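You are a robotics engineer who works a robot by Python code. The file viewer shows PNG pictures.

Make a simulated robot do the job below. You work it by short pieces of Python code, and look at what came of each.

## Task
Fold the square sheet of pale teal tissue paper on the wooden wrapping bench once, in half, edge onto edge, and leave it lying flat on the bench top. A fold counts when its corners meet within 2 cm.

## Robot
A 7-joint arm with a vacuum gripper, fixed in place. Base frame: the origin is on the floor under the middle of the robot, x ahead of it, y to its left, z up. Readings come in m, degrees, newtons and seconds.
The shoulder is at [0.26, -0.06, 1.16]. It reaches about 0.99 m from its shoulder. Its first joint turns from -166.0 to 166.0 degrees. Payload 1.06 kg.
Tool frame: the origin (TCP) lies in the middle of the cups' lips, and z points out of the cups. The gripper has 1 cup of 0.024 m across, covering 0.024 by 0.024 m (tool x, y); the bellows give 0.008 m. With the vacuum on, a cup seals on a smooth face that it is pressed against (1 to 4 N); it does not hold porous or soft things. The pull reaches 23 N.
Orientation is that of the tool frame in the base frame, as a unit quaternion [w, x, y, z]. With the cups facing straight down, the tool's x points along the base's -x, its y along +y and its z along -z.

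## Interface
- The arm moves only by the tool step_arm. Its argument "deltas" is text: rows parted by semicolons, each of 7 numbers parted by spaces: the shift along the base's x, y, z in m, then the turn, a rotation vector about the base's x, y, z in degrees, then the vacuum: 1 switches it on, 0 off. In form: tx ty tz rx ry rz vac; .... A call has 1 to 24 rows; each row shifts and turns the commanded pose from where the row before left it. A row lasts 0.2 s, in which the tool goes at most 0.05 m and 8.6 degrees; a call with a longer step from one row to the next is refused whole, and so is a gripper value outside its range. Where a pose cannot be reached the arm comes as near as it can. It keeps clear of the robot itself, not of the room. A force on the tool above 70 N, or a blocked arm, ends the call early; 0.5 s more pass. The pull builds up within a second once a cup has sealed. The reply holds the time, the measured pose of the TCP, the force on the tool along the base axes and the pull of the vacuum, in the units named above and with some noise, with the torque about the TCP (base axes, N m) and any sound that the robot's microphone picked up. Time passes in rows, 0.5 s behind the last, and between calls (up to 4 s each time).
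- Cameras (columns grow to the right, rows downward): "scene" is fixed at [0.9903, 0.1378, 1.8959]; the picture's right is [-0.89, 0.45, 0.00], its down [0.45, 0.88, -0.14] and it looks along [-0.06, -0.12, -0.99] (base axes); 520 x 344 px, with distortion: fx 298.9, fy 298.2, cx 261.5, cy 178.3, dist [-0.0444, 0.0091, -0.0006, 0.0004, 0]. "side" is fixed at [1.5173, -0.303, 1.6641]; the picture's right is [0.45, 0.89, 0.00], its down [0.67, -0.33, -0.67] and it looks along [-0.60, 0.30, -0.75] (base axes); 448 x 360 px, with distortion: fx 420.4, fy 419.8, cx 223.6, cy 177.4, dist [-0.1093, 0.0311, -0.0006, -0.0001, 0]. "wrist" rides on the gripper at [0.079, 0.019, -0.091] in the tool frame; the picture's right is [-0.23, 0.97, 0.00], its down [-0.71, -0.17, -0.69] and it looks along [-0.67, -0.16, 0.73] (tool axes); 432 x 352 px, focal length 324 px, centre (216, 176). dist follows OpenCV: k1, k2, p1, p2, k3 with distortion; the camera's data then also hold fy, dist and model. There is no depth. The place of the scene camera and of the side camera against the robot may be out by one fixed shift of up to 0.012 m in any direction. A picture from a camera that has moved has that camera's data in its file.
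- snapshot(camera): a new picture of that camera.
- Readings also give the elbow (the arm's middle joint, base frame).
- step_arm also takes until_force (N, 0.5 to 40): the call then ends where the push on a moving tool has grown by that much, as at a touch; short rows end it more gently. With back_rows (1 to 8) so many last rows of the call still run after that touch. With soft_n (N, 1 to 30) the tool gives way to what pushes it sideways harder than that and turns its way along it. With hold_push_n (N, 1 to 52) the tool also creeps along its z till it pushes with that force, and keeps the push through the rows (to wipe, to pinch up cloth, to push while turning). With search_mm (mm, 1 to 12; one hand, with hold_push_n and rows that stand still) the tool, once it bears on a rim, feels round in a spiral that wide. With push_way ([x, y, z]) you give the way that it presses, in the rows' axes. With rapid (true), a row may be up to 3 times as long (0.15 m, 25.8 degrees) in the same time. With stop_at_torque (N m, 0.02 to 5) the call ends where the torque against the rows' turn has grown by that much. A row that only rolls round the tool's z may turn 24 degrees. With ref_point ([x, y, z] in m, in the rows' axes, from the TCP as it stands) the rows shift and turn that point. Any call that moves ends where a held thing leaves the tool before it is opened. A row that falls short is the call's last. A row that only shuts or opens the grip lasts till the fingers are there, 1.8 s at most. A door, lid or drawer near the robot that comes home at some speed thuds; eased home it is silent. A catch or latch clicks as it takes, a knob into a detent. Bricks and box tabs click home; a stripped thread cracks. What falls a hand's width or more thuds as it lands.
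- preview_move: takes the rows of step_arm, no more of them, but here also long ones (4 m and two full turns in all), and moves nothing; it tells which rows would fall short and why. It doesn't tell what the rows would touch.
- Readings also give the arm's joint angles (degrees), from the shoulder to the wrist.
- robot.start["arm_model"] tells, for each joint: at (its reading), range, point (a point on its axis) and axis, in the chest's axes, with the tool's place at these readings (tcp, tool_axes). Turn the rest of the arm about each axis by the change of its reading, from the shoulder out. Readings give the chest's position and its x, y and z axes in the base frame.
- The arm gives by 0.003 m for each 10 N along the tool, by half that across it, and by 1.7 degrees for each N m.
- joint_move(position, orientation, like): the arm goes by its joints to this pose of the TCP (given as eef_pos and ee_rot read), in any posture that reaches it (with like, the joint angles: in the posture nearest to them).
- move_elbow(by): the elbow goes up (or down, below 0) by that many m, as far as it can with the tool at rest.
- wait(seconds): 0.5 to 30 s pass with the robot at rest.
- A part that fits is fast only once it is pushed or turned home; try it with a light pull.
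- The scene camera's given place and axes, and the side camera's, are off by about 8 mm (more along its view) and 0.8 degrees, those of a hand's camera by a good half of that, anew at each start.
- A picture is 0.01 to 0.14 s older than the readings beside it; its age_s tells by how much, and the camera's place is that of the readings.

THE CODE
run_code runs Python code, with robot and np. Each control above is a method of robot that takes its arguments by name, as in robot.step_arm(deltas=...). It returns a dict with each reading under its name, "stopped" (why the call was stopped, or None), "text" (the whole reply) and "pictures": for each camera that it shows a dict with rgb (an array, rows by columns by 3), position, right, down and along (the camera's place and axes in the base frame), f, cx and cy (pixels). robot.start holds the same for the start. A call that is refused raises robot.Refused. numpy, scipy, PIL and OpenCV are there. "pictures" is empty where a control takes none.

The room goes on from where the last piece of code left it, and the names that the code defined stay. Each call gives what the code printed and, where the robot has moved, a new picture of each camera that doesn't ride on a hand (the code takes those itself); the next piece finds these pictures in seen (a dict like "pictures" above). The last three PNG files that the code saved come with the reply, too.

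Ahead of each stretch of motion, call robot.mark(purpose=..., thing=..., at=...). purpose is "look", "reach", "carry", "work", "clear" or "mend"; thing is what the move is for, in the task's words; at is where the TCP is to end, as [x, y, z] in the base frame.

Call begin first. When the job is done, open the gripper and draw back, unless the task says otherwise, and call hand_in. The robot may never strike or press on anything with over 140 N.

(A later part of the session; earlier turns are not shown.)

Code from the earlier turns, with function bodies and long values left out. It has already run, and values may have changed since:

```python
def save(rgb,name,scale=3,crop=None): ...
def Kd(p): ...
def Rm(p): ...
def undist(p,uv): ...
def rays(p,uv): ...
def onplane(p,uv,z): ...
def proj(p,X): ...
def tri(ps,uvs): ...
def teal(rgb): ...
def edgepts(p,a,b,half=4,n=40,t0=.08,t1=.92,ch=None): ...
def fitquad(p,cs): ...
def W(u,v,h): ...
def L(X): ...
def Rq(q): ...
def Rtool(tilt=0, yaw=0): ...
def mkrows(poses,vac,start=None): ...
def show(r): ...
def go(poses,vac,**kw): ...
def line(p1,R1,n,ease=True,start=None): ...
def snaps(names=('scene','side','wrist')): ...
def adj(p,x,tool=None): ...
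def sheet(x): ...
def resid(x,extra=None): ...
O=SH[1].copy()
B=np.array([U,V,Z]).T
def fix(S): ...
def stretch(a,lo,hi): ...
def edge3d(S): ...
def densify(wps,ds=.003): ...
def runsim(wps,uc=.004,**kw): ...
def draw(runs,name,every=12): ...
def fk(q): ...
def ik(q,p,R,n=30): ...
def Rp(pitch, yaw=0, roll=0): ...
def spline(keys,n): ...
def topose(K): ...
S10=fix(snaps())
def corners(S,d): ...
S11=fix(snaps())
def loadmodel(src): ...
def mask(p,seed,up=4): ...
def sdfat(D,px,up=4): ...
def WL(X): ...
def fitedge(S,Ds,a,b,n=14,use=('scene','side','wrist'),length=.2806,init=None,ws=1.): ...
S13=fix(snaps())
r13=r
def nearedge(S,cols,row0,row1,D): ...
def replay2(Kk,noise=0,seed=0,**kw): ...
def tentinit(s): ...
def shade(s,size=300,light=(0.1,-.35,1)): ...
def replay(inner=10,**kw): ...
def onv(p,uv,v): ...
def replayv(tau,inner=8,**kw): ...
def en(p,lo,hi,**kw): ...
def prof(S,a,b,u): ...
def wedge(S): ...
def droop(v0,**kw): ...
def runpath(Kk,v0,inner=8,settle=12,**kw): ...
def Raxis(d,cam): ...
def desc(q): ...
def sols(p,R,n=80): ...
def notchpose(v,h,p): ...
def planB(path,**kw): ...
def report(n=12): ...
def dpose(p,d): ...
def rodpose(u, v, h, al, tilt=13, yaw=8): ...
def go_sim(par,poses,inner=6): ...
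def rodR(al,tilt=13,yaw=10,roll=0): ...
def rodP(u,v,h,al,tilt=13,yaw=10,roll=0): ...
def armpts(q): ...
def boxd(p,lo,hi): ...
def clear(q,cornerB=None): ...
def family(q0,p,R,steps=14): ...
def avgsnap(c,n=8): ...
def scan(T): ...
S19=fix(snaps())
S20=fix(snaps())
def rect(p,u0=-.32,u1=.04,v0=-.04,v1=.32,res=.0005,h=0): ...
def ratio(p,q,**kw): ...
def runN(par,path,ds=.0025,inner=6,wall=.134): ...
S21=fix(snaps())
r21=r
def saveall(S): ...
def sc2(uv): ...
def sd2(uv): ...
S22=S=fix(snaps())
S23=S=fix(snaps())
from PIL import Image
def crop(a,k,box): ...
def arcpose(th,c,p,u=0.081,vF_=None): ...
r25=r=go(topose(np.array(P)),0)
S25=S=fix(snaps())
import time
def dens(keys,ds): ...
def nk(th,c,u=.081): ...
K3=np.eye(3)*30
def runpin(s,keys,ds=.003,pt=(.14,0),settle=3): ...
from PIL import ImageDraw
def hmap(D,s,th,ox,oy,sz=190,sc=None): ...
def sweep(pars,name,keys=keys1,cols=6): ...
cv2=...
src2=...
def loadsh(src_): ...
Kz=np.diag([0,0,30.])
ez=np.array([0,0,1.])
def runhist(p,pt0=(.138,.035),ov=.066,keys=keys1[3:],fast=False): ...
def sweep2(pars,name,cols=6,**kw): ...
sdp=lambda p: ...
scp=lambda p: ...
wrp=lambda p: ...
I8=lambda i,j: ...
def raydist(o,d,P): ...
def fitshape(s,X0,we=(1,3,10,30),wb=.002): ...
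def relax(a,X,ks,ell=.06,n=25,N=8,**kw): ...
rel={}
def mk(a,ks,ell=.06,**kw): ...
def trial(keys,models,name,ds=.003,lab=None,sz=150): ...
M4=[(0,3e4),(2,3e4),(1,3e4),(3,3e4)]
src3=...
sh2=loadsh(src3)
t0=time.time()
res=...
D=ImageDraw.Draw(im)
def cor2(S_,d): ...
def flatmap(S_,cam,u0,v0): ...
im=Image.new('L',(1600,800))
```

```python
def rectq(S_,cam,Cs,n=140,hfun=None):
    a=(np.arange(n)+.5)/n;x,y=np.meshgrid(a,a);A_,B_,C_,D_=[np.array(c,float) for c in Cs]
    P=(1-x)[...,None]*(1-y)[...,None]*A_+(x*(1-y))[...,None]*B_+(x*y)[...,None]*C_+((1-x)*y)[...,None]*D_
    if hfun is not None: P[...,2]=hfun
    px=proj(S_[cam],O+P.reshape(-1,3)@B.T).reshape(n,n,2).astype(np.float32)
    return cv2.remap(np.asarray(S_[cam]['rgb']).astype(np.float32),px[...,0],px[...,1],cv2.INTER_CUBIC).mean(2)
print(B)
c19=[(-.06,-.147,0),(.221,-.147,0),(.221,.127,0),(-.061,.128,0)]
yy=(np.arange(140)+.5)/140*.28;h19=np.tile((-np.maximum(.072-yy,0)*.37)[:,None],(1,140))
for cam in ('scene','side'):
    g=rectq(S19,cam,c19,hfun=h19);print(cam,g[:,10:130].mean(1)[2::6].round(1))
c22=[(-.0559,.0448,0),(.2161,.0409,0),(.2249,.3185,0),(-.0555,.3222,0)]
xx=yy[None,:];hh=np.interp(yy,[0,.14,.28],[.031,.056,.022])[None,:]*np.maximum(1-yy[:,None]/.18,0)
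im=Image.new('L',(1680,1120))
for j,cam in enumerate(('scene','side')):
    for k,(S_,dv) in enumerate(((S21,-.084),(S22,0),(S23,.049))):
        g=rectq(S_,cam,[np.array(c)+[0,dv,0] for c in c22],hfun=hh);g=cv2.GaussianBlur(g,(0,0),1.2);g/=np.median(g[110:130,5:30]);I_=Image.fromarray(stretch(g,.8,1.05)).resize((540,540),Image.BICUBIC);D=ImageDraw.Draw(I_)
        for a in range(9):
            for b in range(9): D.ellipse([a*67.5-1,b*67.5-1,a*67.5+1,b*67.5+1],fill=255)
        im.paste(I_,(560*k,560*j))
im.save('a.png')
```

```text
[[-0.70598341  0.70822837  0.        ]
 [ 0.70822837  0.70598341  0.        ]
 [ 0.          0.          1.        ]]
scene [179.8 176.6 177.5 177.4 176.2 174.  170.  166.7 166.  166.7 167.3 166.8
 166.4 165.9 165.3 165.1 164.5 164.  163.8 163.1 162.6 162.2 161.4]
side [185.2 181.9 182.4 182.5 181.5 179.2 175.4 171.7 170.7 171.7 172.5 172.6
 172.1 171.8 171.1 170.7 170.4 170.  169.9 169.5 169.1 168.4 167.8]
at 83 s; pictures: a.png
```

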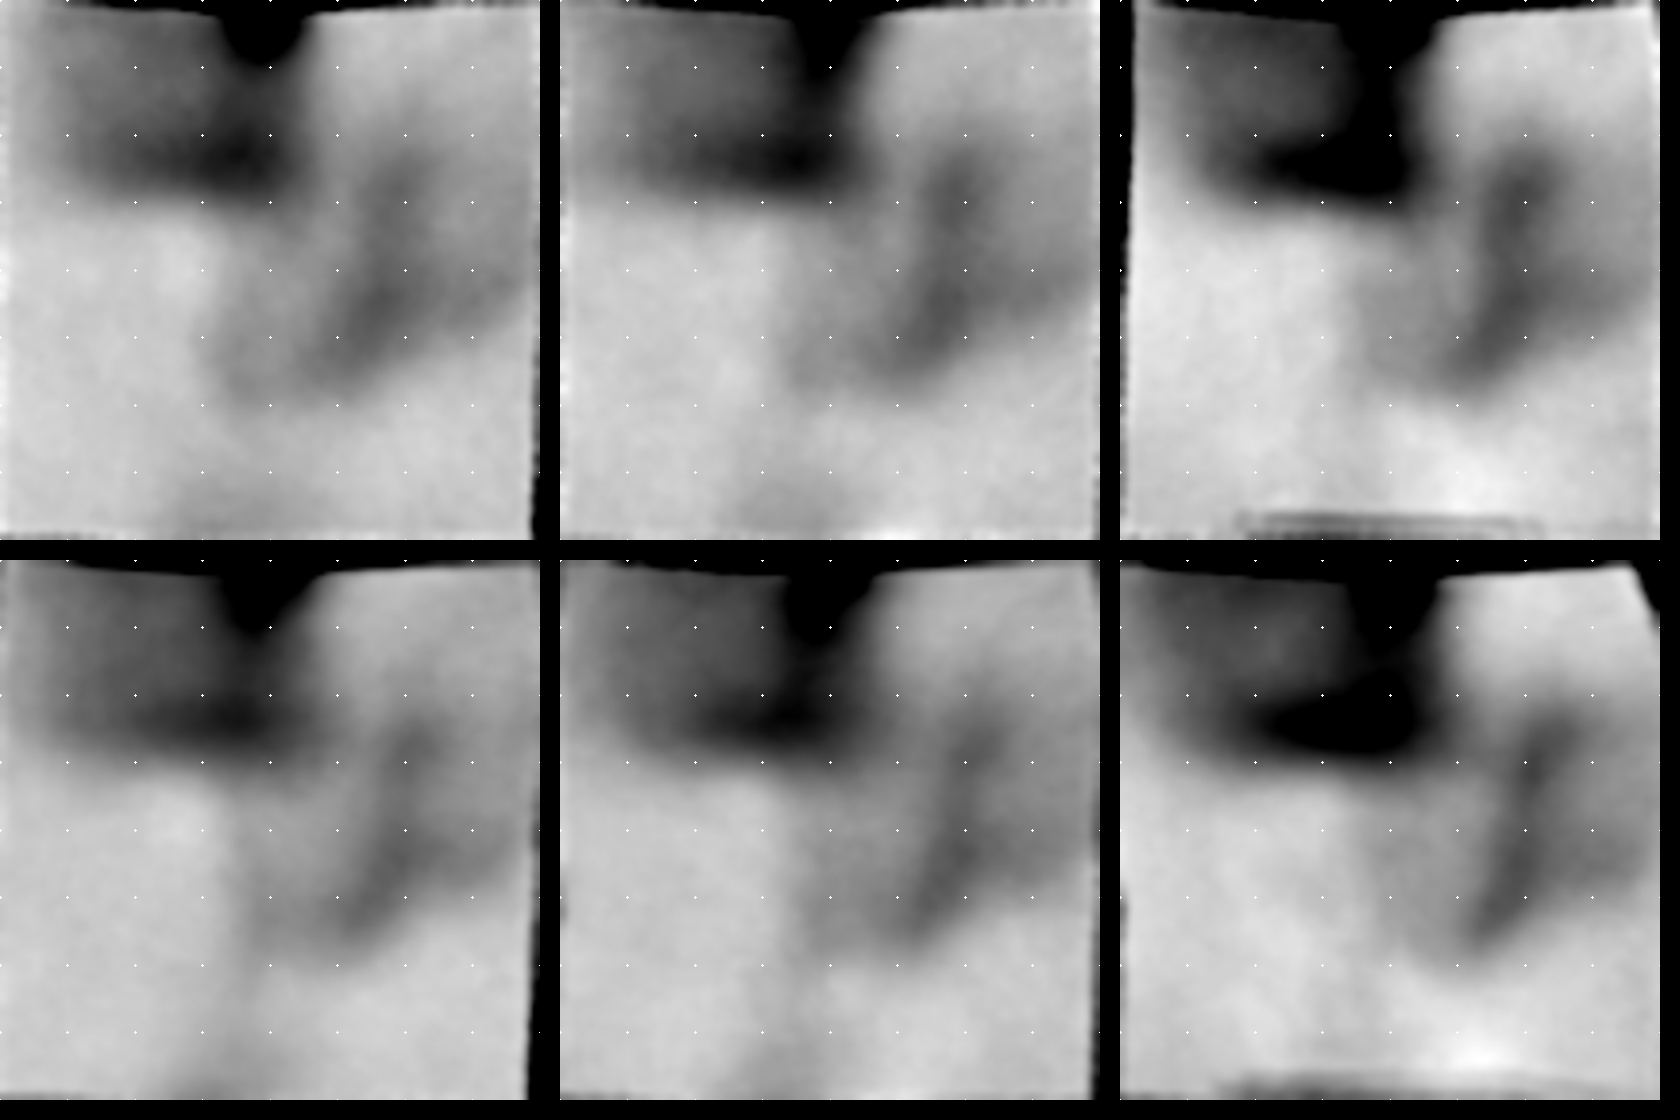

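```python
def two(a,ks,x0,th,row=.035,steps=40):
    s=mk(a,ks,ell=.066);b=s.bary(np.array([.138,0]));p=b[1]@s.X[b[0]]
    runpin(s,[p,nk(th,.276)],pt=(.138,0),settle=4)
    nrm=np.array([0,np.sin(np.radians(th+10)),np.cos(np.radians(th+10))]);Kn=30*np.outer(nrm,nrm)+np.diag([1,0,0])
    bs=[s.bary(np.array([.14+sg*x0,row])) for sg in(-1,1)];ps=[b_[1]@s.X[b_[0]] for b_ in bs];pc=b[1]@s.X[b[0]];top=max((p_@nrm for p_ in ps))
    for i in range(steps):
        t=min(1,i/(steps*.6));pins=[(b_,p_+nrm*t*(top+.02-p_@nrm),Kn,None) for b_,p_ in zip(bs,ps)]
        if t<1: pins.append((b,pc,30*np.outer(nrm,nrm),nrm))
        s.step(pins)
    return s
t0=time.time();im=Image.new('RGB',(1700,820),'white');D=ImageDraw.Draw(im)
for r_,a in enumerate((0,2,1,3)):
    k=0
    for ks in (4e3,3e4):
        for x0,th in((.062,25),(.062,45),(.09,35),(.12,25),(.12,45)):
            s=two(a,ks,x0,th);hmap(D,s,s.thp,10+170*k,20+200*r_,150);D.text((10+170*k,6+200*r_),'a%d ks%g x%.2f t%d m%.0f'%(a,ks,x0,th,np.degrees(abs(s.thp).max())),fill='black');k+=1
im.save('a.png');print(time.time()-t0)
```

```text
86.53244066238403
at 83 s; pictures: a.png
```

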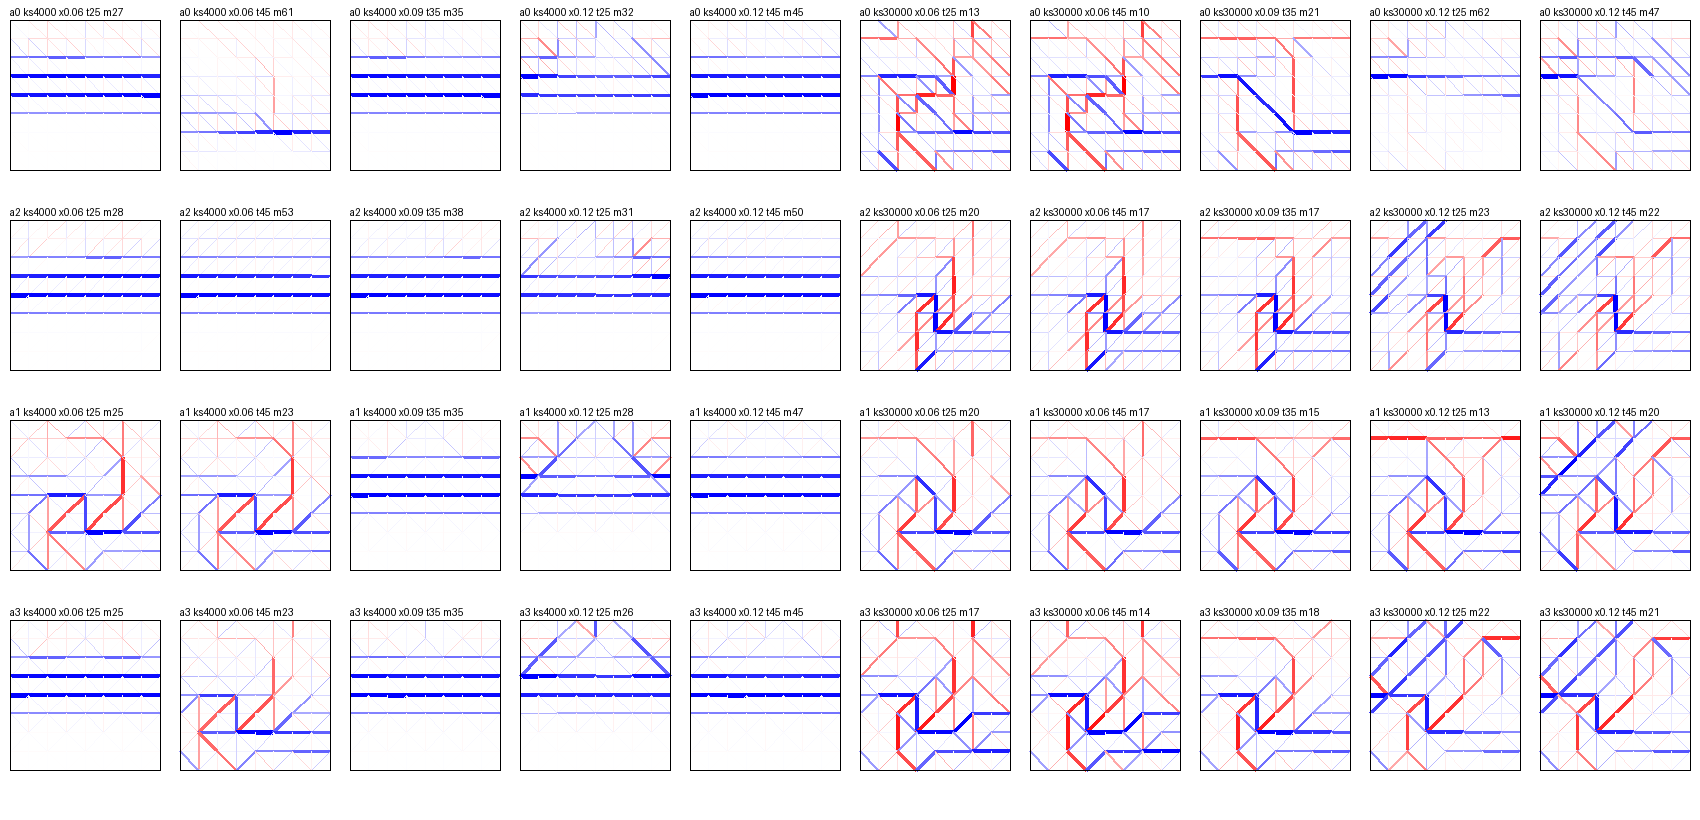

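```python
def offrow(s,th):
    a,b=s.M[s.H[:,0]],s.M[s.H[:,1]];row=abs(a[:,1]-b[:,1])<.01;mid=(a[:,1]+b[:,1])/2>.09
    return float(np.degrees(np.sqrt((th[~row&mid]**2).sum())))
def lift(p,xs_,ov=.068,y0=.035,turn=((12.3,.272),(25,.266),(38,.245),(45,.19)),keep=False):
    s=sh2.Sh(u0=-.059,ell=.066,**p);wall=s.wall;s.wall=9;s.visc=.02
    for i in range(3): s.step([])
    s.sup=(s.M[:,1]>ov-.005)*1.
    for i in range(6): s.step([])
    s.visc=.1;bs=[s.bary(np.array([.14+x,y0])) for x in xs_];h0=min((b[1]@s.X[b[0]])[2] for b in bs)
    for h in list(np.arange(h0,.016,.0015))+list(np.arange(.017,.036,.003)): s.step([(b,np.array([0,0,h]),Kz,ez) for b in bs])
    s.sup[:]=1;s.X[:,1]+=wall-.002-s.X[-s.N-1:,1].max();s.wall=wall
    bs=[s.bary(np.array([.14+x,0])) for x in xs_];p0=[b[1]@s.X[b[0]] for b in bs];pm=np.mean(p0,0);P,ki=dens([pm]+[nk(*t,u=pm[0]) for t in turn],.004);out=[]
    Kp=np.diag([30. if len(bs)==1 else .5,30,30])
    for i,q_ in enumerate(P):
        f=max(0,1-(i+1)/5)
        for k in range(3 if i in ki else 1): s.step([(b,q_+(p_-pm)*[1,f,f],Kp,None) for b,p_ in zip(bs,p0)])
        if i in ki: out.append((offrow(s,s.thp),s.last[1].sum()/.0784,s.thp.copy(),s.X.copy()))
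    return s,out
def grid(pars,strats,name,sz=130,idx=-2):
    im=Image.new('RGB',((sz+15)*len(pars)+10,(sz+32)*len(strats)),'white');D=ImageDraw.Draw(im);R=np.zeros((len(strats),len(pars)))
    for k,p in enumerate(pars):
        for j,kw in enumerate(strats):
            s,o=lift(p,**kw);hmap(D,s,o[idx][2],10+(sz+15)*k,(sz+32)*j+14,sz);R[j,k]=o[idx][0]
            D.text((10+(sz+15)*k,(sz+32)*j+2),'%.0f %.0f Fw%.1f %.1f'%(o[-2][0],o[-1][0],o[-2][1],o[-1][1]),fill='black')
    im.save(name);return R
t0=time.time()
strats=[dict(xs_=[0]),dict(xs_=[-.062,.062]),dict(xs_=[-.1,.1]),dict(xs_=[0],ov=0,y0=.005)]
pars=[dict(alt=2,ks=ks,zn=zn,seed=sd) for ks,zn in((3e3,.0025),(3e4,.0015)) for sd in range(5)]
R=grid(pars,strats,'a.png');print(R.round(0),time.time()-t0)
```

```text
[[ 29.  28.  51.  31.  38. 131. 240. 232. 134. 185.]
 [ 27.  20.  27.  25.  33.  33.  72. 142. 122.  63.]
 [ 27.  16.  27.  23.  33.  35.  28.  52.  72.  60.]
 [ 29.  18.  28.  32.  37.  36. 145. 224. 136.  56.]] 107.83112597465515
at 83 s; pictures: a.png
```

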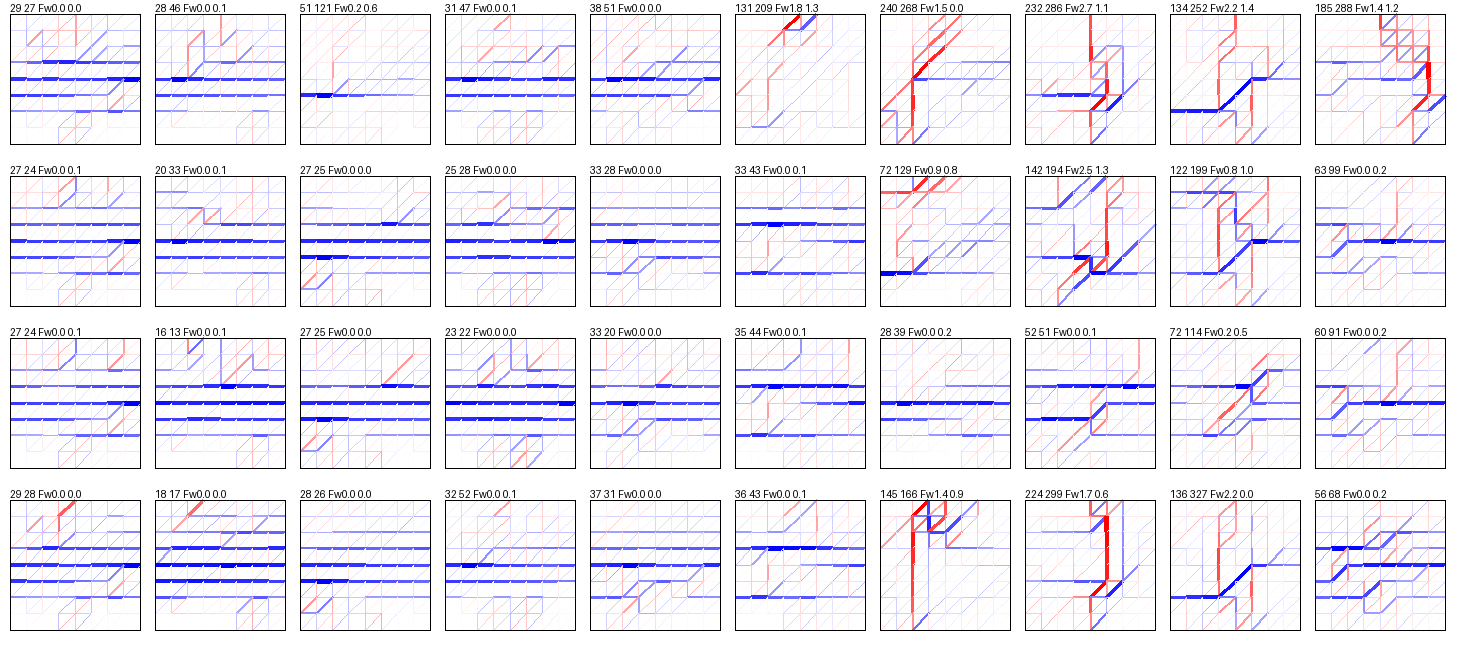

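```python
import pickle,os
def pmap(f,items):
    n=len(items);pid=os.fork()
    if pid==0:
        try: pickle.dump([f(x) for x in items[1::2]],open('_pm.pkl','wb'))
        finally: os._exit(0)
    a=[f(x) for x in items[0::2]];os.waitpid(pid,0);b=pickle.load(open('_pm.pkl','rb'));os.remove('_pm.pkl');out=[None]*n;out[0::2]=a;out[1::2]=b;return out
def job(x):
    p,kw=x
    try: s,o=lift(p,**kw);return o
    except Exception as e: return None
t0=time.time()
pars=[dict(alt=2,ks=ks,zn=zn,seed=sd) for ks,zn in((1e4,.002),(3e4,.0015)) for sd in range(10,22)]
base=pmap(job,[(p,dict(xs_=[0],turn=((12.3,.272),(25,.266),(38,.245)))) for p in pars])
print([round(o[-1][0]) for o in base],time.time()-t0)
```

```text
[100, 85, 161, 69, 224, 52, 105, 79, 195, 87, 172, 88, 95, 92, 283, 110, 163, 76, 209, 137, 133, 100, 87, 162] 35.76021218299866
at 83 s; pictures: none, as the robot has not moved
```

```python
sel=[p for p,o in zip(pars,base) if o[-1][0]>=100]
T3=((12.3,.272),(25,.266),(38,.245))
ST={'fork':dict(xs_=[-.066,.066],y0=.03),'forksmall':dict(xs_=[-.066,.066],ov=.035,y0=.01),'small':dict(xs_=[0],ov=.035,y0=.01),'m35':dict(xs_=[-.035]),'p35':dict(xs_=[.035]),'m70':dict(xs_=[-.07]),'p70':dict(xs_=[.07]),'wide':dict(xs_=[-.1,.1],y0=.03)}
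t0=time.time();RES={}
for nm,kw in ST.items():
    RES[nm]=pmap(job,[(p,dict(kw,turn=T3)) for p in sel]);print(nm.ljust(10),[round(o[-1][0]) if o else None for o in RES[nm]],round(time.time()-t0))
print('base      ',[round(o[-1][0]) for o in base if o[-1][0]>=100])
s8=sh2.Sh(alt=2);sz=105;im=Image.new('RGB',((sz+12)*len(sel)+10,(sz+16)*9),'white');D=ImageDraw.Draw(im)
for j,(nm,oo) in enumerate([('base',[o for o in base if o[-1][0]>=100])]+list(RES.items())):
    for k,o in enumerate(oo):
        if o: hmap(D,s8,o[-1][2],10+(sz+12)*k,(sz+16)*j+13,sz);D.text((10+(sz+12)*k,(sz+16)*j+2),'%s %.0f F%.1f'%(nm,o[-1][0],o[-1][1]),fill='black')
im.save('a.png')
```

```text
fork       [17, 54, 100, 107, 53, 92, 87, 100, 157, 26, 105, 59, 90, 135] 23
forksmall  [17, 54, 19, 29, 53, 64, 81, 77, 102, 26, 135, 56, 30, 69] 41
small      [27, 61, 237, 55, 130, 85, 90, 86, 205, 211, 175, 163, 156, 73] 62
m35        [42, 157, 215, 100, 102, 89, 173, 110, 292, 203, 86, 109, 93, 134] 85
p35        [84, 64, 172, 109, 135, 180, 92, 76, 163, 219, 128, 70, 106, 105] 105
m70        [45, 69, 62, 88, 44, 92, 104, 106, 101, 86, 142, 54, 83, 126] 126
p70        [23, 62, 46, 119, 65, 91, 94, 86, 174, 111, 114, 74, 78, 156] 144
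wide       [8, 54, 123, 34, 52, 91, 54, 76, 130, 25, 50, 60, 30, 116] 163
base       [100, 161, 224, 105, 195, 172, 283, 110, 163, 209, 137, 133, 100, 162]
at 83 s; pictures: a.png
```

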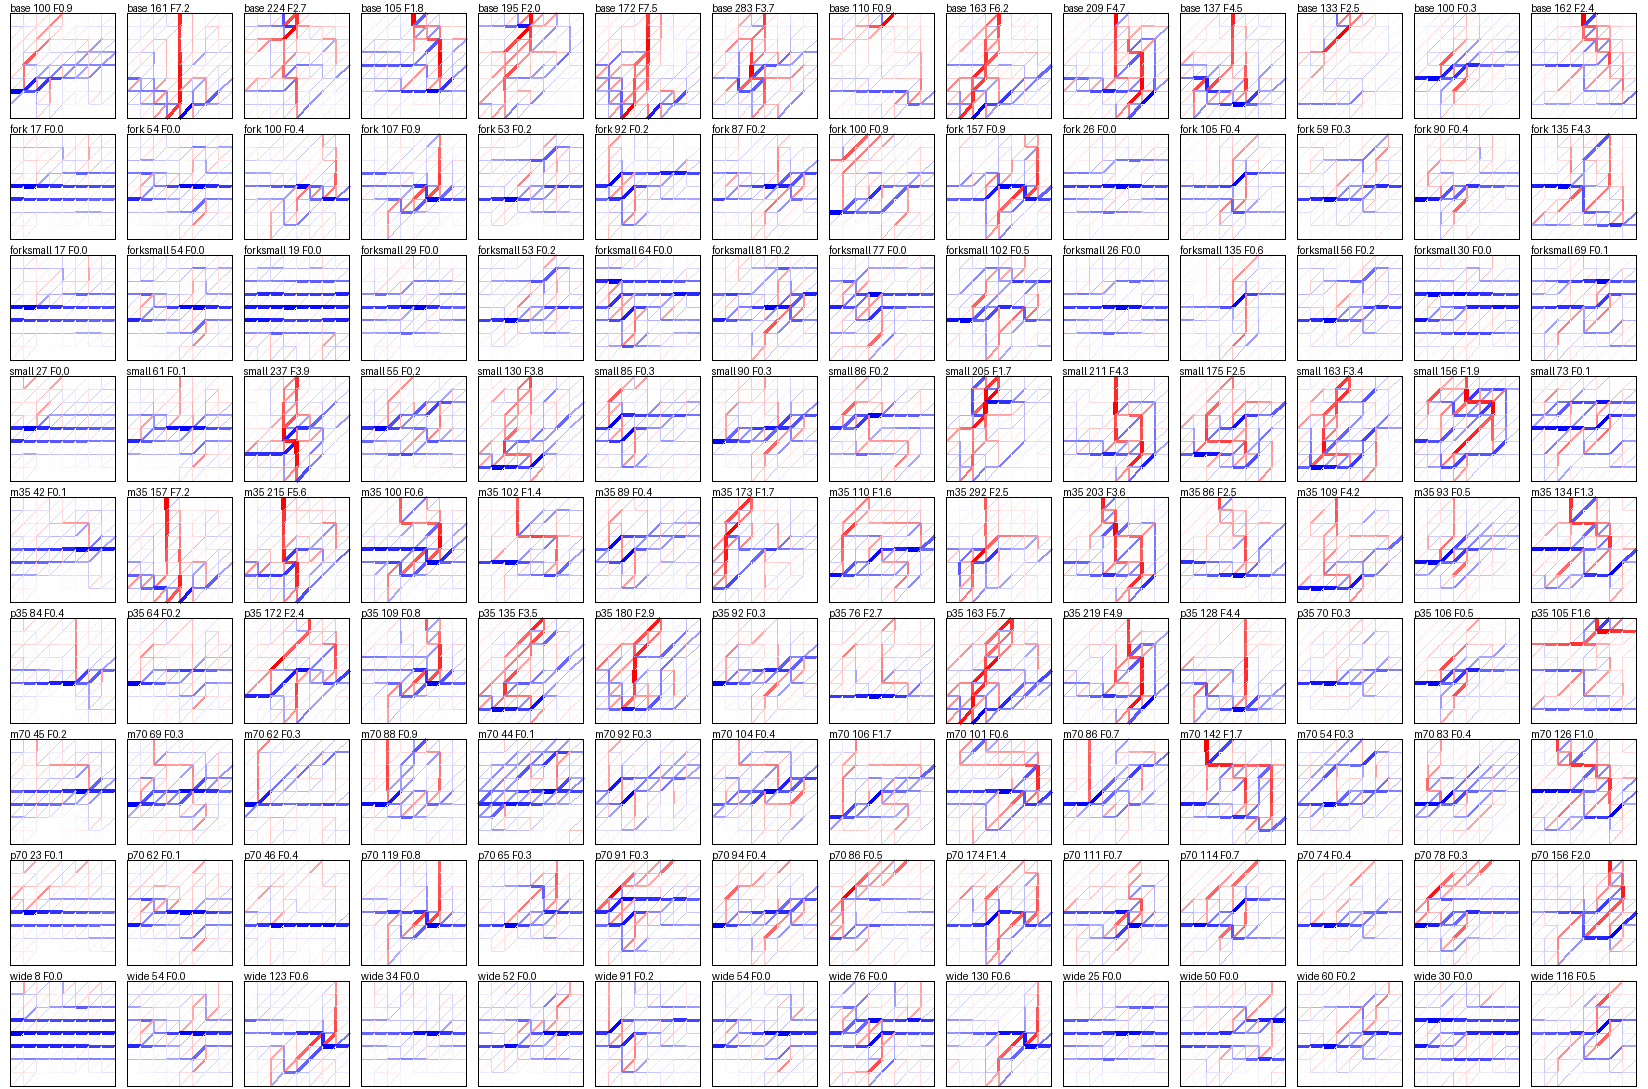

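```python
TF=((12.3,.272),(25,.266),(38,.245),(45,.19),(55,.135),(60,.085),(55,.04),(45,.006))
def endgame(x):
    p,kw=x
    try:
        s,o=lift(p,turn=TF,**kw);s.wall=9;bs=[s.bary(np.array([.14+x_,0])) for x_ in kw['xs_']];pins=[(b,b[1]@s.X[b[0]],K3,None) for b in bs]
        def stat():
            c=s.corners();return (round(np.linalg.norm(c[0]-c[3])*1e3),round(np.linalg.norm(c[1]-c[2])*1e3),round(s.X[:,2].max()*1e3))
        a=stat();th1=s.thp.copy();X1=s.X.copy();fn=s.fn.copy()
        for i in range(40): s.step([])
        b_=stat();th2=s.thp.copy()
        s.X=X1.copy();s.thp=th1.copy();s.fn=fn
        b=s.bary(np.array([.14,.105]));h0=(b[1]@s.X[b[0]])[2]
        for h in np.linspace(h0,0,25): s.step(pins+[(b,np.array([0,0,h]),np.diag([0,0,100.]),-ez)])
        for i in range(30): s.step([])
        return [round(q_[1],1) for q_ in o],a,b_,stat(),th1,th2,s.thp.copy()
    except Exception as e: return None
t0=time.time();EG=pmap(endgame,[(p,ST['forksmall']) for p in sel+[dict(alt=2,ks=1e4),dict(alt=2,ks=3e3,zn=.0025)]])
sz=100;im=Image.new('RGB',((sz+8)*len(EG)+10,(sz+16)*3),'white');D=ImageDraw.Draw(im)
for k,e in enumerate(EG):
    if e is None: print(None);continue
    print([float(x) for x in e[0]],*e[1:4])
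    for j in range(3): hmap(D,s8,e[4+j],10+(sz+8)*k,(sz+16)*j+10,sz)
im.save('a.png');print(time.time()-t0)
```

```text
[0.4, 0.0, 0.0, 0.0, 0.0, 0.0, 0.0, 0.0] (36, 20, 49) (40, 24, 50) (3, 0, 5)
[0.0, 0.0, 0.0, 0.2, 0.2, 0.0, 0.0, 0.1] (13, 15, 72) (280, 280, 4) (280, 280, 4)
[0.0, 0.0, 0.0, 0.0, 0.1, 0.2, 0.1, 0.0] (0, 1, 7) (1, 1, 6) (1, 1, 6)
[0.0, 0.0, 0.0, 0.1, 0.2, 0.0, 0.0, 0.0] (0, 1, 6) (0, 0, 3) (0, 0, 3)
[0.2, 0.0, 0.2, 0.4, 0.3, 0.0, 0.0, 0.0] (121, 68, 83) (280, 280, 4) (280, 280, 3)
[0.0, 0.0, 0.0, 0.2, 0.4, 0.5, 0.5, 0.3] (72, 64, 114) (280, 280, 4) (280, 280, 4)
[0.1, 0.0, 0.2, 0.5, 0.4, 0.0, 0.0, 0.0] (129, 81, 87) (280, 280, 3) (280, 280, 3)
[0.0, 0.0, 0.0, 0.4, 0.6, 0.6, 0.8, 0.5] (71, 65, 109) (280, 280, 4) (280, 280, 3)
[0.5, 0.1, 0.5, 1.1, 0.9, 0.4, 0.1, 0.2] (181, 134, 138) (280, 280, 4) (280, 198, 3)
[0.0, 0.0, 0.0, 0.1, 0.1, 0.0, 0.0, 0.0] (0, 1, 4) (0, 0, 2) (0, 0, 2)
[0.7, 0.2, 0.6, 2.0, 0.2, 0.0, 0.0, 0.0] (140, 140, 5) (140, 140, 3) (140, 140, 3)
[0.5, 0.0, 0.2, 0.5, 0.3, 0.0, 0.0, 0.0] (140, 73, 91) (280, 280, 3) (280, 280, 3)
[0.0, 0.0, 0.0, 0.1, 0.2, 0.2, 0.1, 0.1] (14, 19, 90) (280, 280, 2) (88, 16, 97)
[0.0, 0.0, 0.1, 0.4, 0.7, 0.7, 0.1, 0.3] (168, 141, 128) (280, 198, 2) (140, 140, 3)
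[0.0, 0.0, 0.0, 0.0, 0.1, 0.2, 0.1, 0.0] (0, 2, 4) (0, 0, 0) (0, 0, 0)
[0.0, 0.0, 0.0, 0.1, 0.2, 0.2, 0.2, 0.0] (1, 1, 5) (1, 1, 4) (1, 1, 4)
73.72482395172119
at 83 s; pictures: a.png
```

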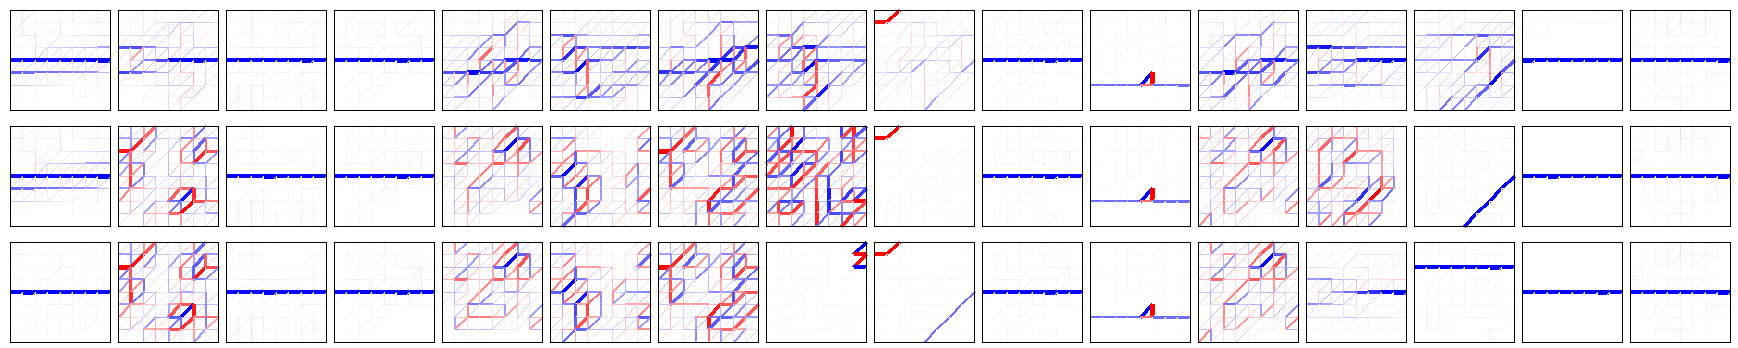

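```python
def pc(sp,h): return (np.degrees(np.arctan2(h,sp)),np.hypot(sp,h))
PT={'tight':[pc(.272,.04),pc(.255,.06),pc(.225,.08),pc(.19,.10),pc(.15,.115)],'vtight':[pc(.268,.037),pc(.245,.05),pc(.215,.065),pc(.18,.085),pc(.15,.115)],
 'std':[(12.3,.272),(25,.266),(38,.245),(45,.19),pc(.15,.115)],'high':[(12.3,.272),(30,.268),(55,.268),(60,.22),pc(.15,.115)]}
t0=time.time()
for nm,T_ in PT.items():
    RES[nm]=pmap(job,[(p,dict(ST['forksmall'],turn=T_)) for p in sel]);print(nm.ljust(10),[round(o[-1][0]) if o else None for o in RES[nm]],'F',np.round([max(x[1] for x in o) for o in RES[nm]],1),round(time.time()-t0))
```

```text
tight      [90, 85, 32, 123, 117, 73, 134, 83, 175, 100, 249, 128, 26, 78] F [1.9 0.8 0.4 1.4 1.1 0.4 2.  0.9 1.5 1.2 2.6 1.4 1.  0.5] 19
vtight     [16, 119, 32, 121, 95, 74, 159, 74, 160, 114, 247, 134, 26, 98] F [2.7 1.5 1.7 2.  1.  2.2 2.3 1.7 2.6 1.6 3.2 2.5 1.8 2. ] 42
std        [55, 70, 31, 54, 96, 74, 113, 76, 137, 51, 272, 91, 26, 77] F [0.4 0.3 0.1 0.2 0.5 0.3 0.5 0.4 1.1 0.2 2.7 0.6 0.1 0.4] 68
high       [12, 71, 32, 17, 94, 74, 107, 76, 121, 36, 227, 92, 28, 77] F [0.4 0.2 0.  0.1 0.4 0.2 0.4 0.4 0.5 0.1 1.2 0.5 0.1 0.4] 104
at 83 s; pictures: none, as the robot has not moved
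```

```python
def job2(x):
    p,kw=x
    try: s,o=lift(p,**kw);return o
    except Exception as e: return None
items=[(dict(alt=a,ks=ks),dict(xs_=[x0],y0=y0,turn=((12.3,.2743),(31,.271),(38,.259)))) for a in (0,2,1,3) for ks in (2e5,3e6) for x0,y0 in((-.002,.028),(-.002,.045),(.003,.04))]
t0=time.time();oo=pmap(job2,items);print(time.time()-t0)
sz=190;im=Image.new('RGB',((sz+30)*6+10,(sz+30)*4),'white');D=ImageDraw.Draw(im)
for k,((p,kw),o) in enumerate(zip(items,oo)):
    if o: hmap(D,sh2.Sh(alt=p['alt']),o[-1][2],10+(sz+30)*(k%6),(sz+30)*(k//6)+16,sz);D.text((10+(sz+30)*(k%6),(sz+30)*(k//6)+2),'a%d ks%g y%.3f %.0f'%(p['alt'],p['ks'],kw['y0'],o[-1][0]),fill='black')
im.save('a.png')
```

```text
41.424355030059814
at 83 s; pictures: a.png
```

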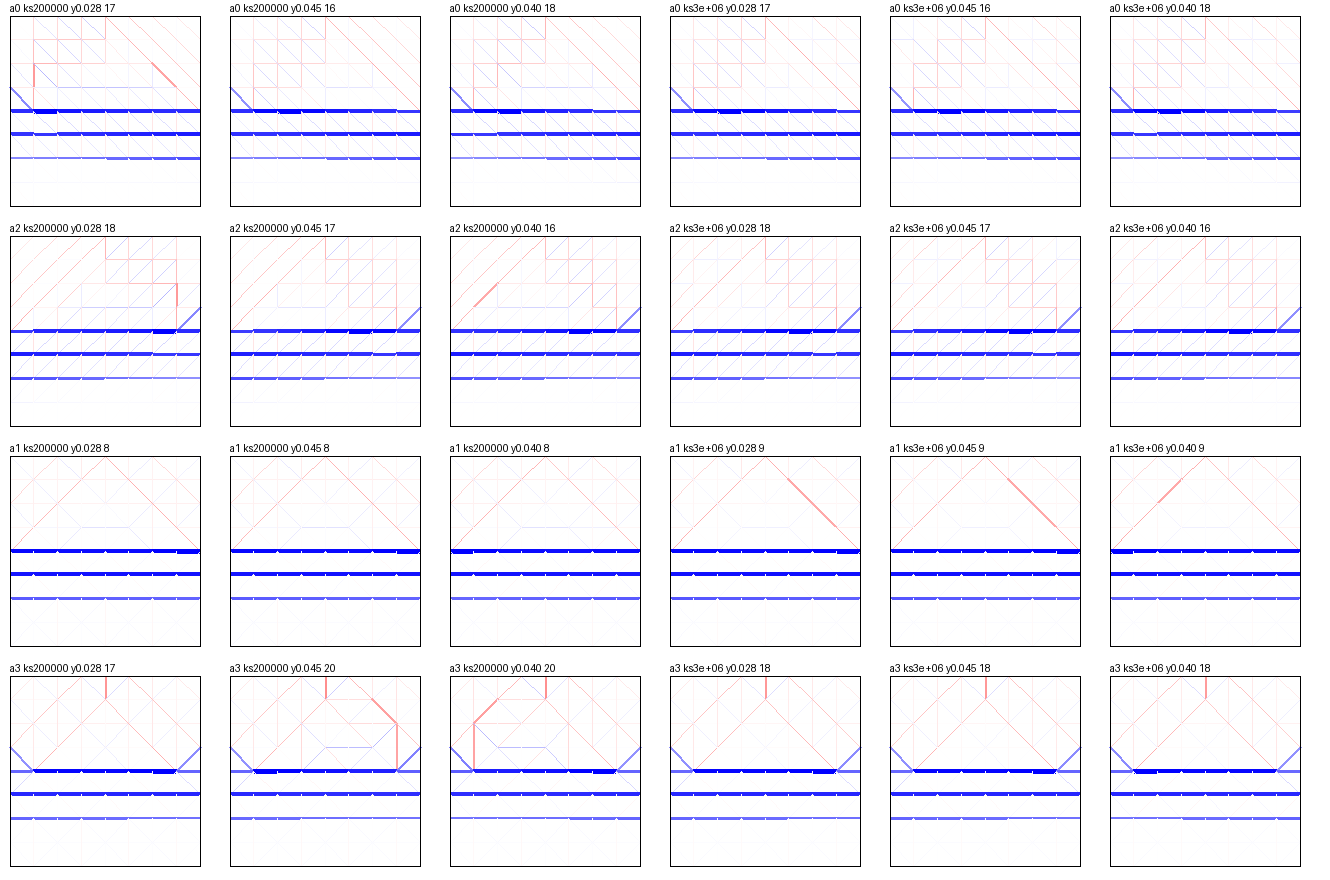

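```python
def pops(s):
    p=np.zeros(s.n);np.add.at(p,s.H[:,0],s.thp);np.add.at(p,s.H[:,1],s.thp);return np.degrees(p).reshape(9,9)[1:-1,1:-1]
def stamp(s,ij,depth=-.001):
    for i,j in ij:
        b=(np.array([j*9+i]),np.array([1.]))
        for h in (depth/2,depth,depth): s.step([(b,np.array([0,0,h]),np.diag([0,0,300.]),-ez)])
        s.step([]);s.step([])
np.set_printoptions(linewidth=200,suppress=True)
for p in (sel[1],sel[6],sel[8]):
    s=sh2.Sh(ell=.066,wall=9,**p);s.visc=.02
    for i in range(5): s.step([])
    a=pops(s);z=s.X[:,2].copy();stamp(s,[(i,j) for j in (2,3,4,5,6) for i in range(1,8)]);print(p,z.max().round(4),s.X[:,2].max().round(4));print(np.c_[a,np.full(7,99),pops(s)].round(0).astype(int))
```

```text
{'alt': 2, 'ks': 10000.0, 'zn': 0.002, 'seed': 12} 0.0037 0.0054
[[-14  13 -12  -3  -6  -1   2  99 -15  11 -14  -6  -2   0   6]
 [ -7   4  14  -9  12 -18  25  99 -11  -1  11   4  12 -17 -21]
 [  1 -10   7  -8  12   2 -16  99   0  12  11   5  13  -2  22]
 [ 24 -16  -1  -5  -4  -2  12  99 -21 -17  -1   2   6   2 -20]
 [  6   2  -1   2  22   2 -16  99  -1   0   2  13 -16  -1  17]
 [  7  -1   1  11 -29  24   0  99  -5  -5   0   9 -27 -17   4]
 [ -1  -1 -10   5  10 -12  -1  99  -1  -2  14   9  12  20   2]]
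{'alt': 2, 'ks': 30000.0, 'zn': 0.0015, 'seed': 12} 0.0029 0.0041
[[-12  10 -11  -5  -5  -1   1  99 -12   9 -12  -5   0   0   8]
 [ -7   6  12   6  10 -15  19  99  -9   0   9   4  10 -13 -15]
 [  0  -9   4  -3   9   0 -13  99   1  10   8   3  10   0 -11]
 [ 18 -13   0  -4  -5  -2  11  99 -17 -13   0   4  -3   5  15]
 [  4   4  -1   0  17   1 -14  99   0   2  -1   8 -14   2 -14]
 [ -3  -2   0   8 -23  19   1  99  -3  -2   0   6 -22  22  -1]
 [ -2  -1  -9   4   9 -10   0  99  -1   2 -11   6  15  -9  -3]]
{'alt': 2, 'ks': 30000.0, 'zn': 0.0015, 'seed': 14} 0.0027 0.0027
[[  1 -16   9  -3  -1   0   1  99   6 -16   6  -5  -6   2   9]
 [  7   9  11  -5  -7  -1 -13  99   7   9   7  -8  12  10 -11]
 [ -5 -17  10   0  14   1  14  99  11 -17   3   2 -11   7 -11]
 [ -2   8   3 -14 -11 -12   9  99   6   5   3 -12 -10  14   9]
 [ -1   1   4  14  12   3 -14  99  -1   0   3  15 -12   2 -14]
 [  0   8 -15   9 -12   2   5  99   2   6 -17  12  14   2   5]
 [-15  16 -16  -2   4  -5 -16  99 -15  14 -17   3  -8  12 -16]]
at 83 s; pictures: none, as the robot has not moved
```

```python
t0=time.time()
parsB=[dict(alt=a,ks=ks,zn=zn,seed=100+sd+20*i) for i,(ks,zn) in enumerate(((3e3,.003),(1e4,.0016),(3e4,.0012),(1e5,.0008))) for sd in range(12) for a in (2,1)]
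baseB=pmap(job,[(p,dict(xs_=[0],turn=((12.3,.2743),(31,.271),(38,.259)))) for p in parsB])
print(np.array([round(o[-1][0]) if o else -1 for o in baseB]).reshape(4,-1),time.time()-t0)
for a in (0,2,1,3): print(offrow(sh2.Sh(alt=a),rel[a,1e4][1]))
```

```text
[[125 187 160 121  28  47  85  98  39  55  51  40  46  52  50  43 128 151  87 110  49  60  44  53]
 [ 33  25  34 150 133  49  38  41  57  71  34  78  75  74  38  33  60  62  43 108  47  43  40  34]
 [ 79  89  90  72  66  70  26  84  37  39  33  60  44  69 131  38  38  37  62  82  83  77  76  92]
 [ 95  78  97 113 124  61  18  87 134  75  82  53 134 119 112  98  96  75  94  91  80  77  34  50]] 145.95248436927795
158.7561611614351
151.67987110428842
175.09067001752445
143.59526731744634
at 83 s; pictures: none, as the robot has not moved
```

```python
src4=src3.replace("zn=0,jit=0,seed=0):","zn=0,jit=0,seed=0,rot=0):\n        if rot%2: alt={0:2,2:0,1:1,3:3}[alt]").replace("s.X[:,2]=rg.uniform(0,2*zn,uu.size);","s.X[:,2]=np.rot90(rg.uniform(0,2*zn,uu.size).reshape(N+1,N+1),rot).ravel();")
sh2=loadsh(src4)
selB=[p for p,o in zip(parsB,baseB) if o and o[-1][0]>=105];print(len(selB))
TH=[(12.3,.272),(30,.266),(48,.255),(52,.21),pc(.15,.115)]
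def runst(nm,kw,rot=0,T_=TH):
    RES[nm]=pmap(job,[(dict(p,rot=rot),dict(kw,turn=T_)) for p in selB]);v=np.array([round(o[-1][0]) if o else 999 for o in RES[nm]]);print(nm.ljust(12),v,'n<50:',(v<50).sum(),'med',np.median(v),round(time.time()-t0))
t0=time.time()
runst('forksmall',ST['forksmall']);runst('fork',ST['fork']);runst('small',ST['small'])
runst('sm70',dict(xs_=[-.07],ov=.035,y0=.01));runst('sp70',dict(xs_=[.07],ov=.035,y0=.01));runst('small90',ST['small'],1)
```

```text
17
forksmall    [ 45  43  42  40  73  30  47  16  33  46  76 100 311 125 123  96 186] n<50: 9 med 47.0 35
fork         [ 45  43 125  40  34  30  47  16  65 125  25 307 140 125 182 278  82] n<50: 8 med 65.0 74
small        [ 49  39 114  39 224  31  97  74 127  45 147 168 244 112 134  84 148] n<50: 5 med 112.0 110
sm70         [ 64  58  76 106  57  47  59  41  49  45 166 153  56 109  72  69  56] n<50: 4 med 59.0 149
sp70         [171  55 110 178  72  48  56  40  92  53  25 201 643  60 177 121 223] n<50: 3 med 92.0 182
small90      [166  60  42  46  93  99 302 171 281  98 164 108 271 241 173 231 225] n<50: 2 med 166.0 214
at 83 s; pictures: none, as the robot has not moved
```

```python
t0=time.time()
runst('small180',ST['small'],2);runst('forksm90',ST['forksmall'],1);runst('fork90',ST['fork'],1);runst('nfork',dict(xs_=[-.047,.047],ov=.05,y0=.01));runst('widesm',dict(xs_=[-.1,.1],ov=.035,y0=.01));runst('fork_edge',dict(xs_=[-.066,.066],ov=.068,y0=.012))
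```

```text
small180     [ 53 177  39  76 211 259  50 153 392  73 124 199  40 153 160 188 322] n<50: 2 med 153.0 32
forksm90     [ 44  37  47  48  48  44  87  14  33  37 216 207 196 162 139  46  35] n<50: 11 med 47.0 61
fork90       [ 44  31  47  49  63  53 162  31  33  37 161 256 223 161 208 306 372] n<50: 7 med 63.0 101
nfork        [ 45  43  97  40 150  30  47  17  64 116  25 302 285 116 268 180 157] n<50: 7 med 97.0 139
widesm       [ 50  44  42  40  36  30  47  14  45  46  77  74 176  28 125  85 195] n<50: 10 med 46.0 172
fork_edge    [ 45  43 125  40  34  30  47  16  42 122  25 307 140 125 245 231 264] n<50: 9 med 47.0 205
at 83 s; pictures: none, as the robot has not moved
```

```python
def switch(x):
    p,x0,th,c=x
    try:
        s,o=lift(p,xs_=[0],turn=((12.3,.274),(th,c)));b=s.bary(np.array([.14,0]));pc_=b[1]@s.X[b[0]]
        nrm=np.array([0,np.sin(np.radians(th+10)),np.cos(np.radians(th+10))]);nn=30*np.outer(nrm,nrm);Kn=nn+np.diag([1,0,0])
        bs=[s.bary(np.array([.14+sg*x0,.02])) for sg in(-1,1)];ps=[b_[1]@s.X[b_[0]] for b_ in bs];top=pc_@nrm+.005
        for i in range(30):
            t=min(1,i/18);pins=[(b_,p_+nrm*t*(top-p_@nrm),Kn,None) for b_,p_ in zip(bs,ps)]
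            if t<1: pins.append((b,pc_,nn,nrm))
            s.step(pins)
        a=offrow(s,s.thp);bs=[s.bary(np.array([.14+sg*x0,0])) for sg in(-1,1)];p0=[b[1]@s.X[b[0]] for b in bs];pm=np.mean(p0,0);P,ki=dens([pm]+[nk(*t,u=pm[0]) for t in TH[2:]],.004)
        for i,q_ in enumerate(P):
            f=max(0,1-(i+1)/5);s.step([(b,q_+(p_-pm)*[1,f,f],np.diag([.5,30,30]),None) for b,p_ in zip(bs,p0)])
        return round(a),round(offrow(s,s.thp))
    except Exception as e: return 999,999
t0=time.time()
for x0,th,c in((.066,16,.275),(.066,35,.275),(.105,16,.275),(.105,35,.275)):
    v=np.array(pmap(switch,[(p,x0,th,c) for p in selB]));print(x0,th,v[:,1],(v[:,1]<50).sum(),round(time.time()-t0))
```

```text
0.066 16 [276 173 114 284  58 213  47  72 221 117 357 219 156  29 142 170 334] 2 65
0.066 35 [ 66 173 113 283  58  59  46  72 151  52 384 219 161  33 169 170 328] 2 137
0.105 16 [ 45  44  41  40  35  31  46  16 276  63 229 227 192 215 264  25 203] 9 204
0.105 35 [ 45  39  73 199  33 254  45  16 163 128 229 202 193 217 264  24 342] 6 264
at 83 s; pictures: none, as the robot has not moved
```

```python
print([ (j.get('range')) for j in robot.start['arm_model']['joints']] if 'joints' in robot.start['arm_model'] else robot.start['arm_model'])
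def overlay(S_,r_,cam,box,k):
    im=crop(stretch(np.asarray(S_[cam]['rgb']),0,170),k,box);D=ImageDraw.Draw(im);R=Rq(r_['ee_rot']);p=np.array(r_['eef_pos'])
    for z,rad in((0,.012),(-.048,.018),(-.095,.036),(-.13,.045),(-.198,.045),(-.25,.045)):
        a=np.linspace(0,2*np.pi,40);P=p+R.apply(np.c_[rad*np.cos(a),rad*np.sin(a),0*a+z]);px=(proj(S_[cam],P)+.5-box[:2])*k
        for q_ in px: D.point(tuple(q_),fill=(255,0,0));D.point(tuple(q_+1),fill=(255,0,0))
    return im
im=Image.new('RGB',(1600,1400));im.paste(overlay(S22,dict(eef_pos=W(.0796,.0868,.0292),ee_rot=r21['ee_rot']),'side',(150,75,250,162),8),(0,0));im.paste(overlay(S25,r25,'side',(228,30,338,130),7),(810,0))
im.paste(overlay(S13,r13,'side',(95,45,195,132),8),(0,700));im.paste(overlay(S13,r13,'scene',(255,60,325,138),9),(810,700));im.save('a.png')
```

```text
{'at': [21.9, 22.19, -0.3, 120.99, 0.19, 36.82, -22.35], 'range': [[-164.0, 164.0], [-84.0, 118.0], [-147.0, 147.0], [2.0, 147.0], [-164.0, 164.0], [-115.0, 115.0], [-172.0, 172.0]], 'point': [[-0.0011, -0.0594, -0.1494], [-0.0012, -0.0593, 0.0006], [0.0421, -0.0767, 0.1155], [0.1771, -0.1312, 0.3687], [0.2715, -0.1699, 0.2986], [0.3841, -0.2898, 0.0993], [0.3841, -0.2898, 0.0293]], 'axis': [[0.0011, -0.0006, -1.0], [0.373, 0.9278, -0.0001], [0.3494, -0.1403, 0.9264], [0.3776, 0.926, -0.0021], [0.5552, -0.2282, -0.7998], [0.3801, 0.925, -0.0001], [0.0011, -0.0006, -1.0]], 'slides': [False, False, False, False, False, False, False], 'tcp': [0.3843, -0.2899, -0.0987], 'tool_axes': [[-1.0, -0.0002, -0.0011], [-0.0002, 1.0, -0.0006], [0.0011, -0.0006, -1.0]]}
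at 83 s; pictures: a.png
```

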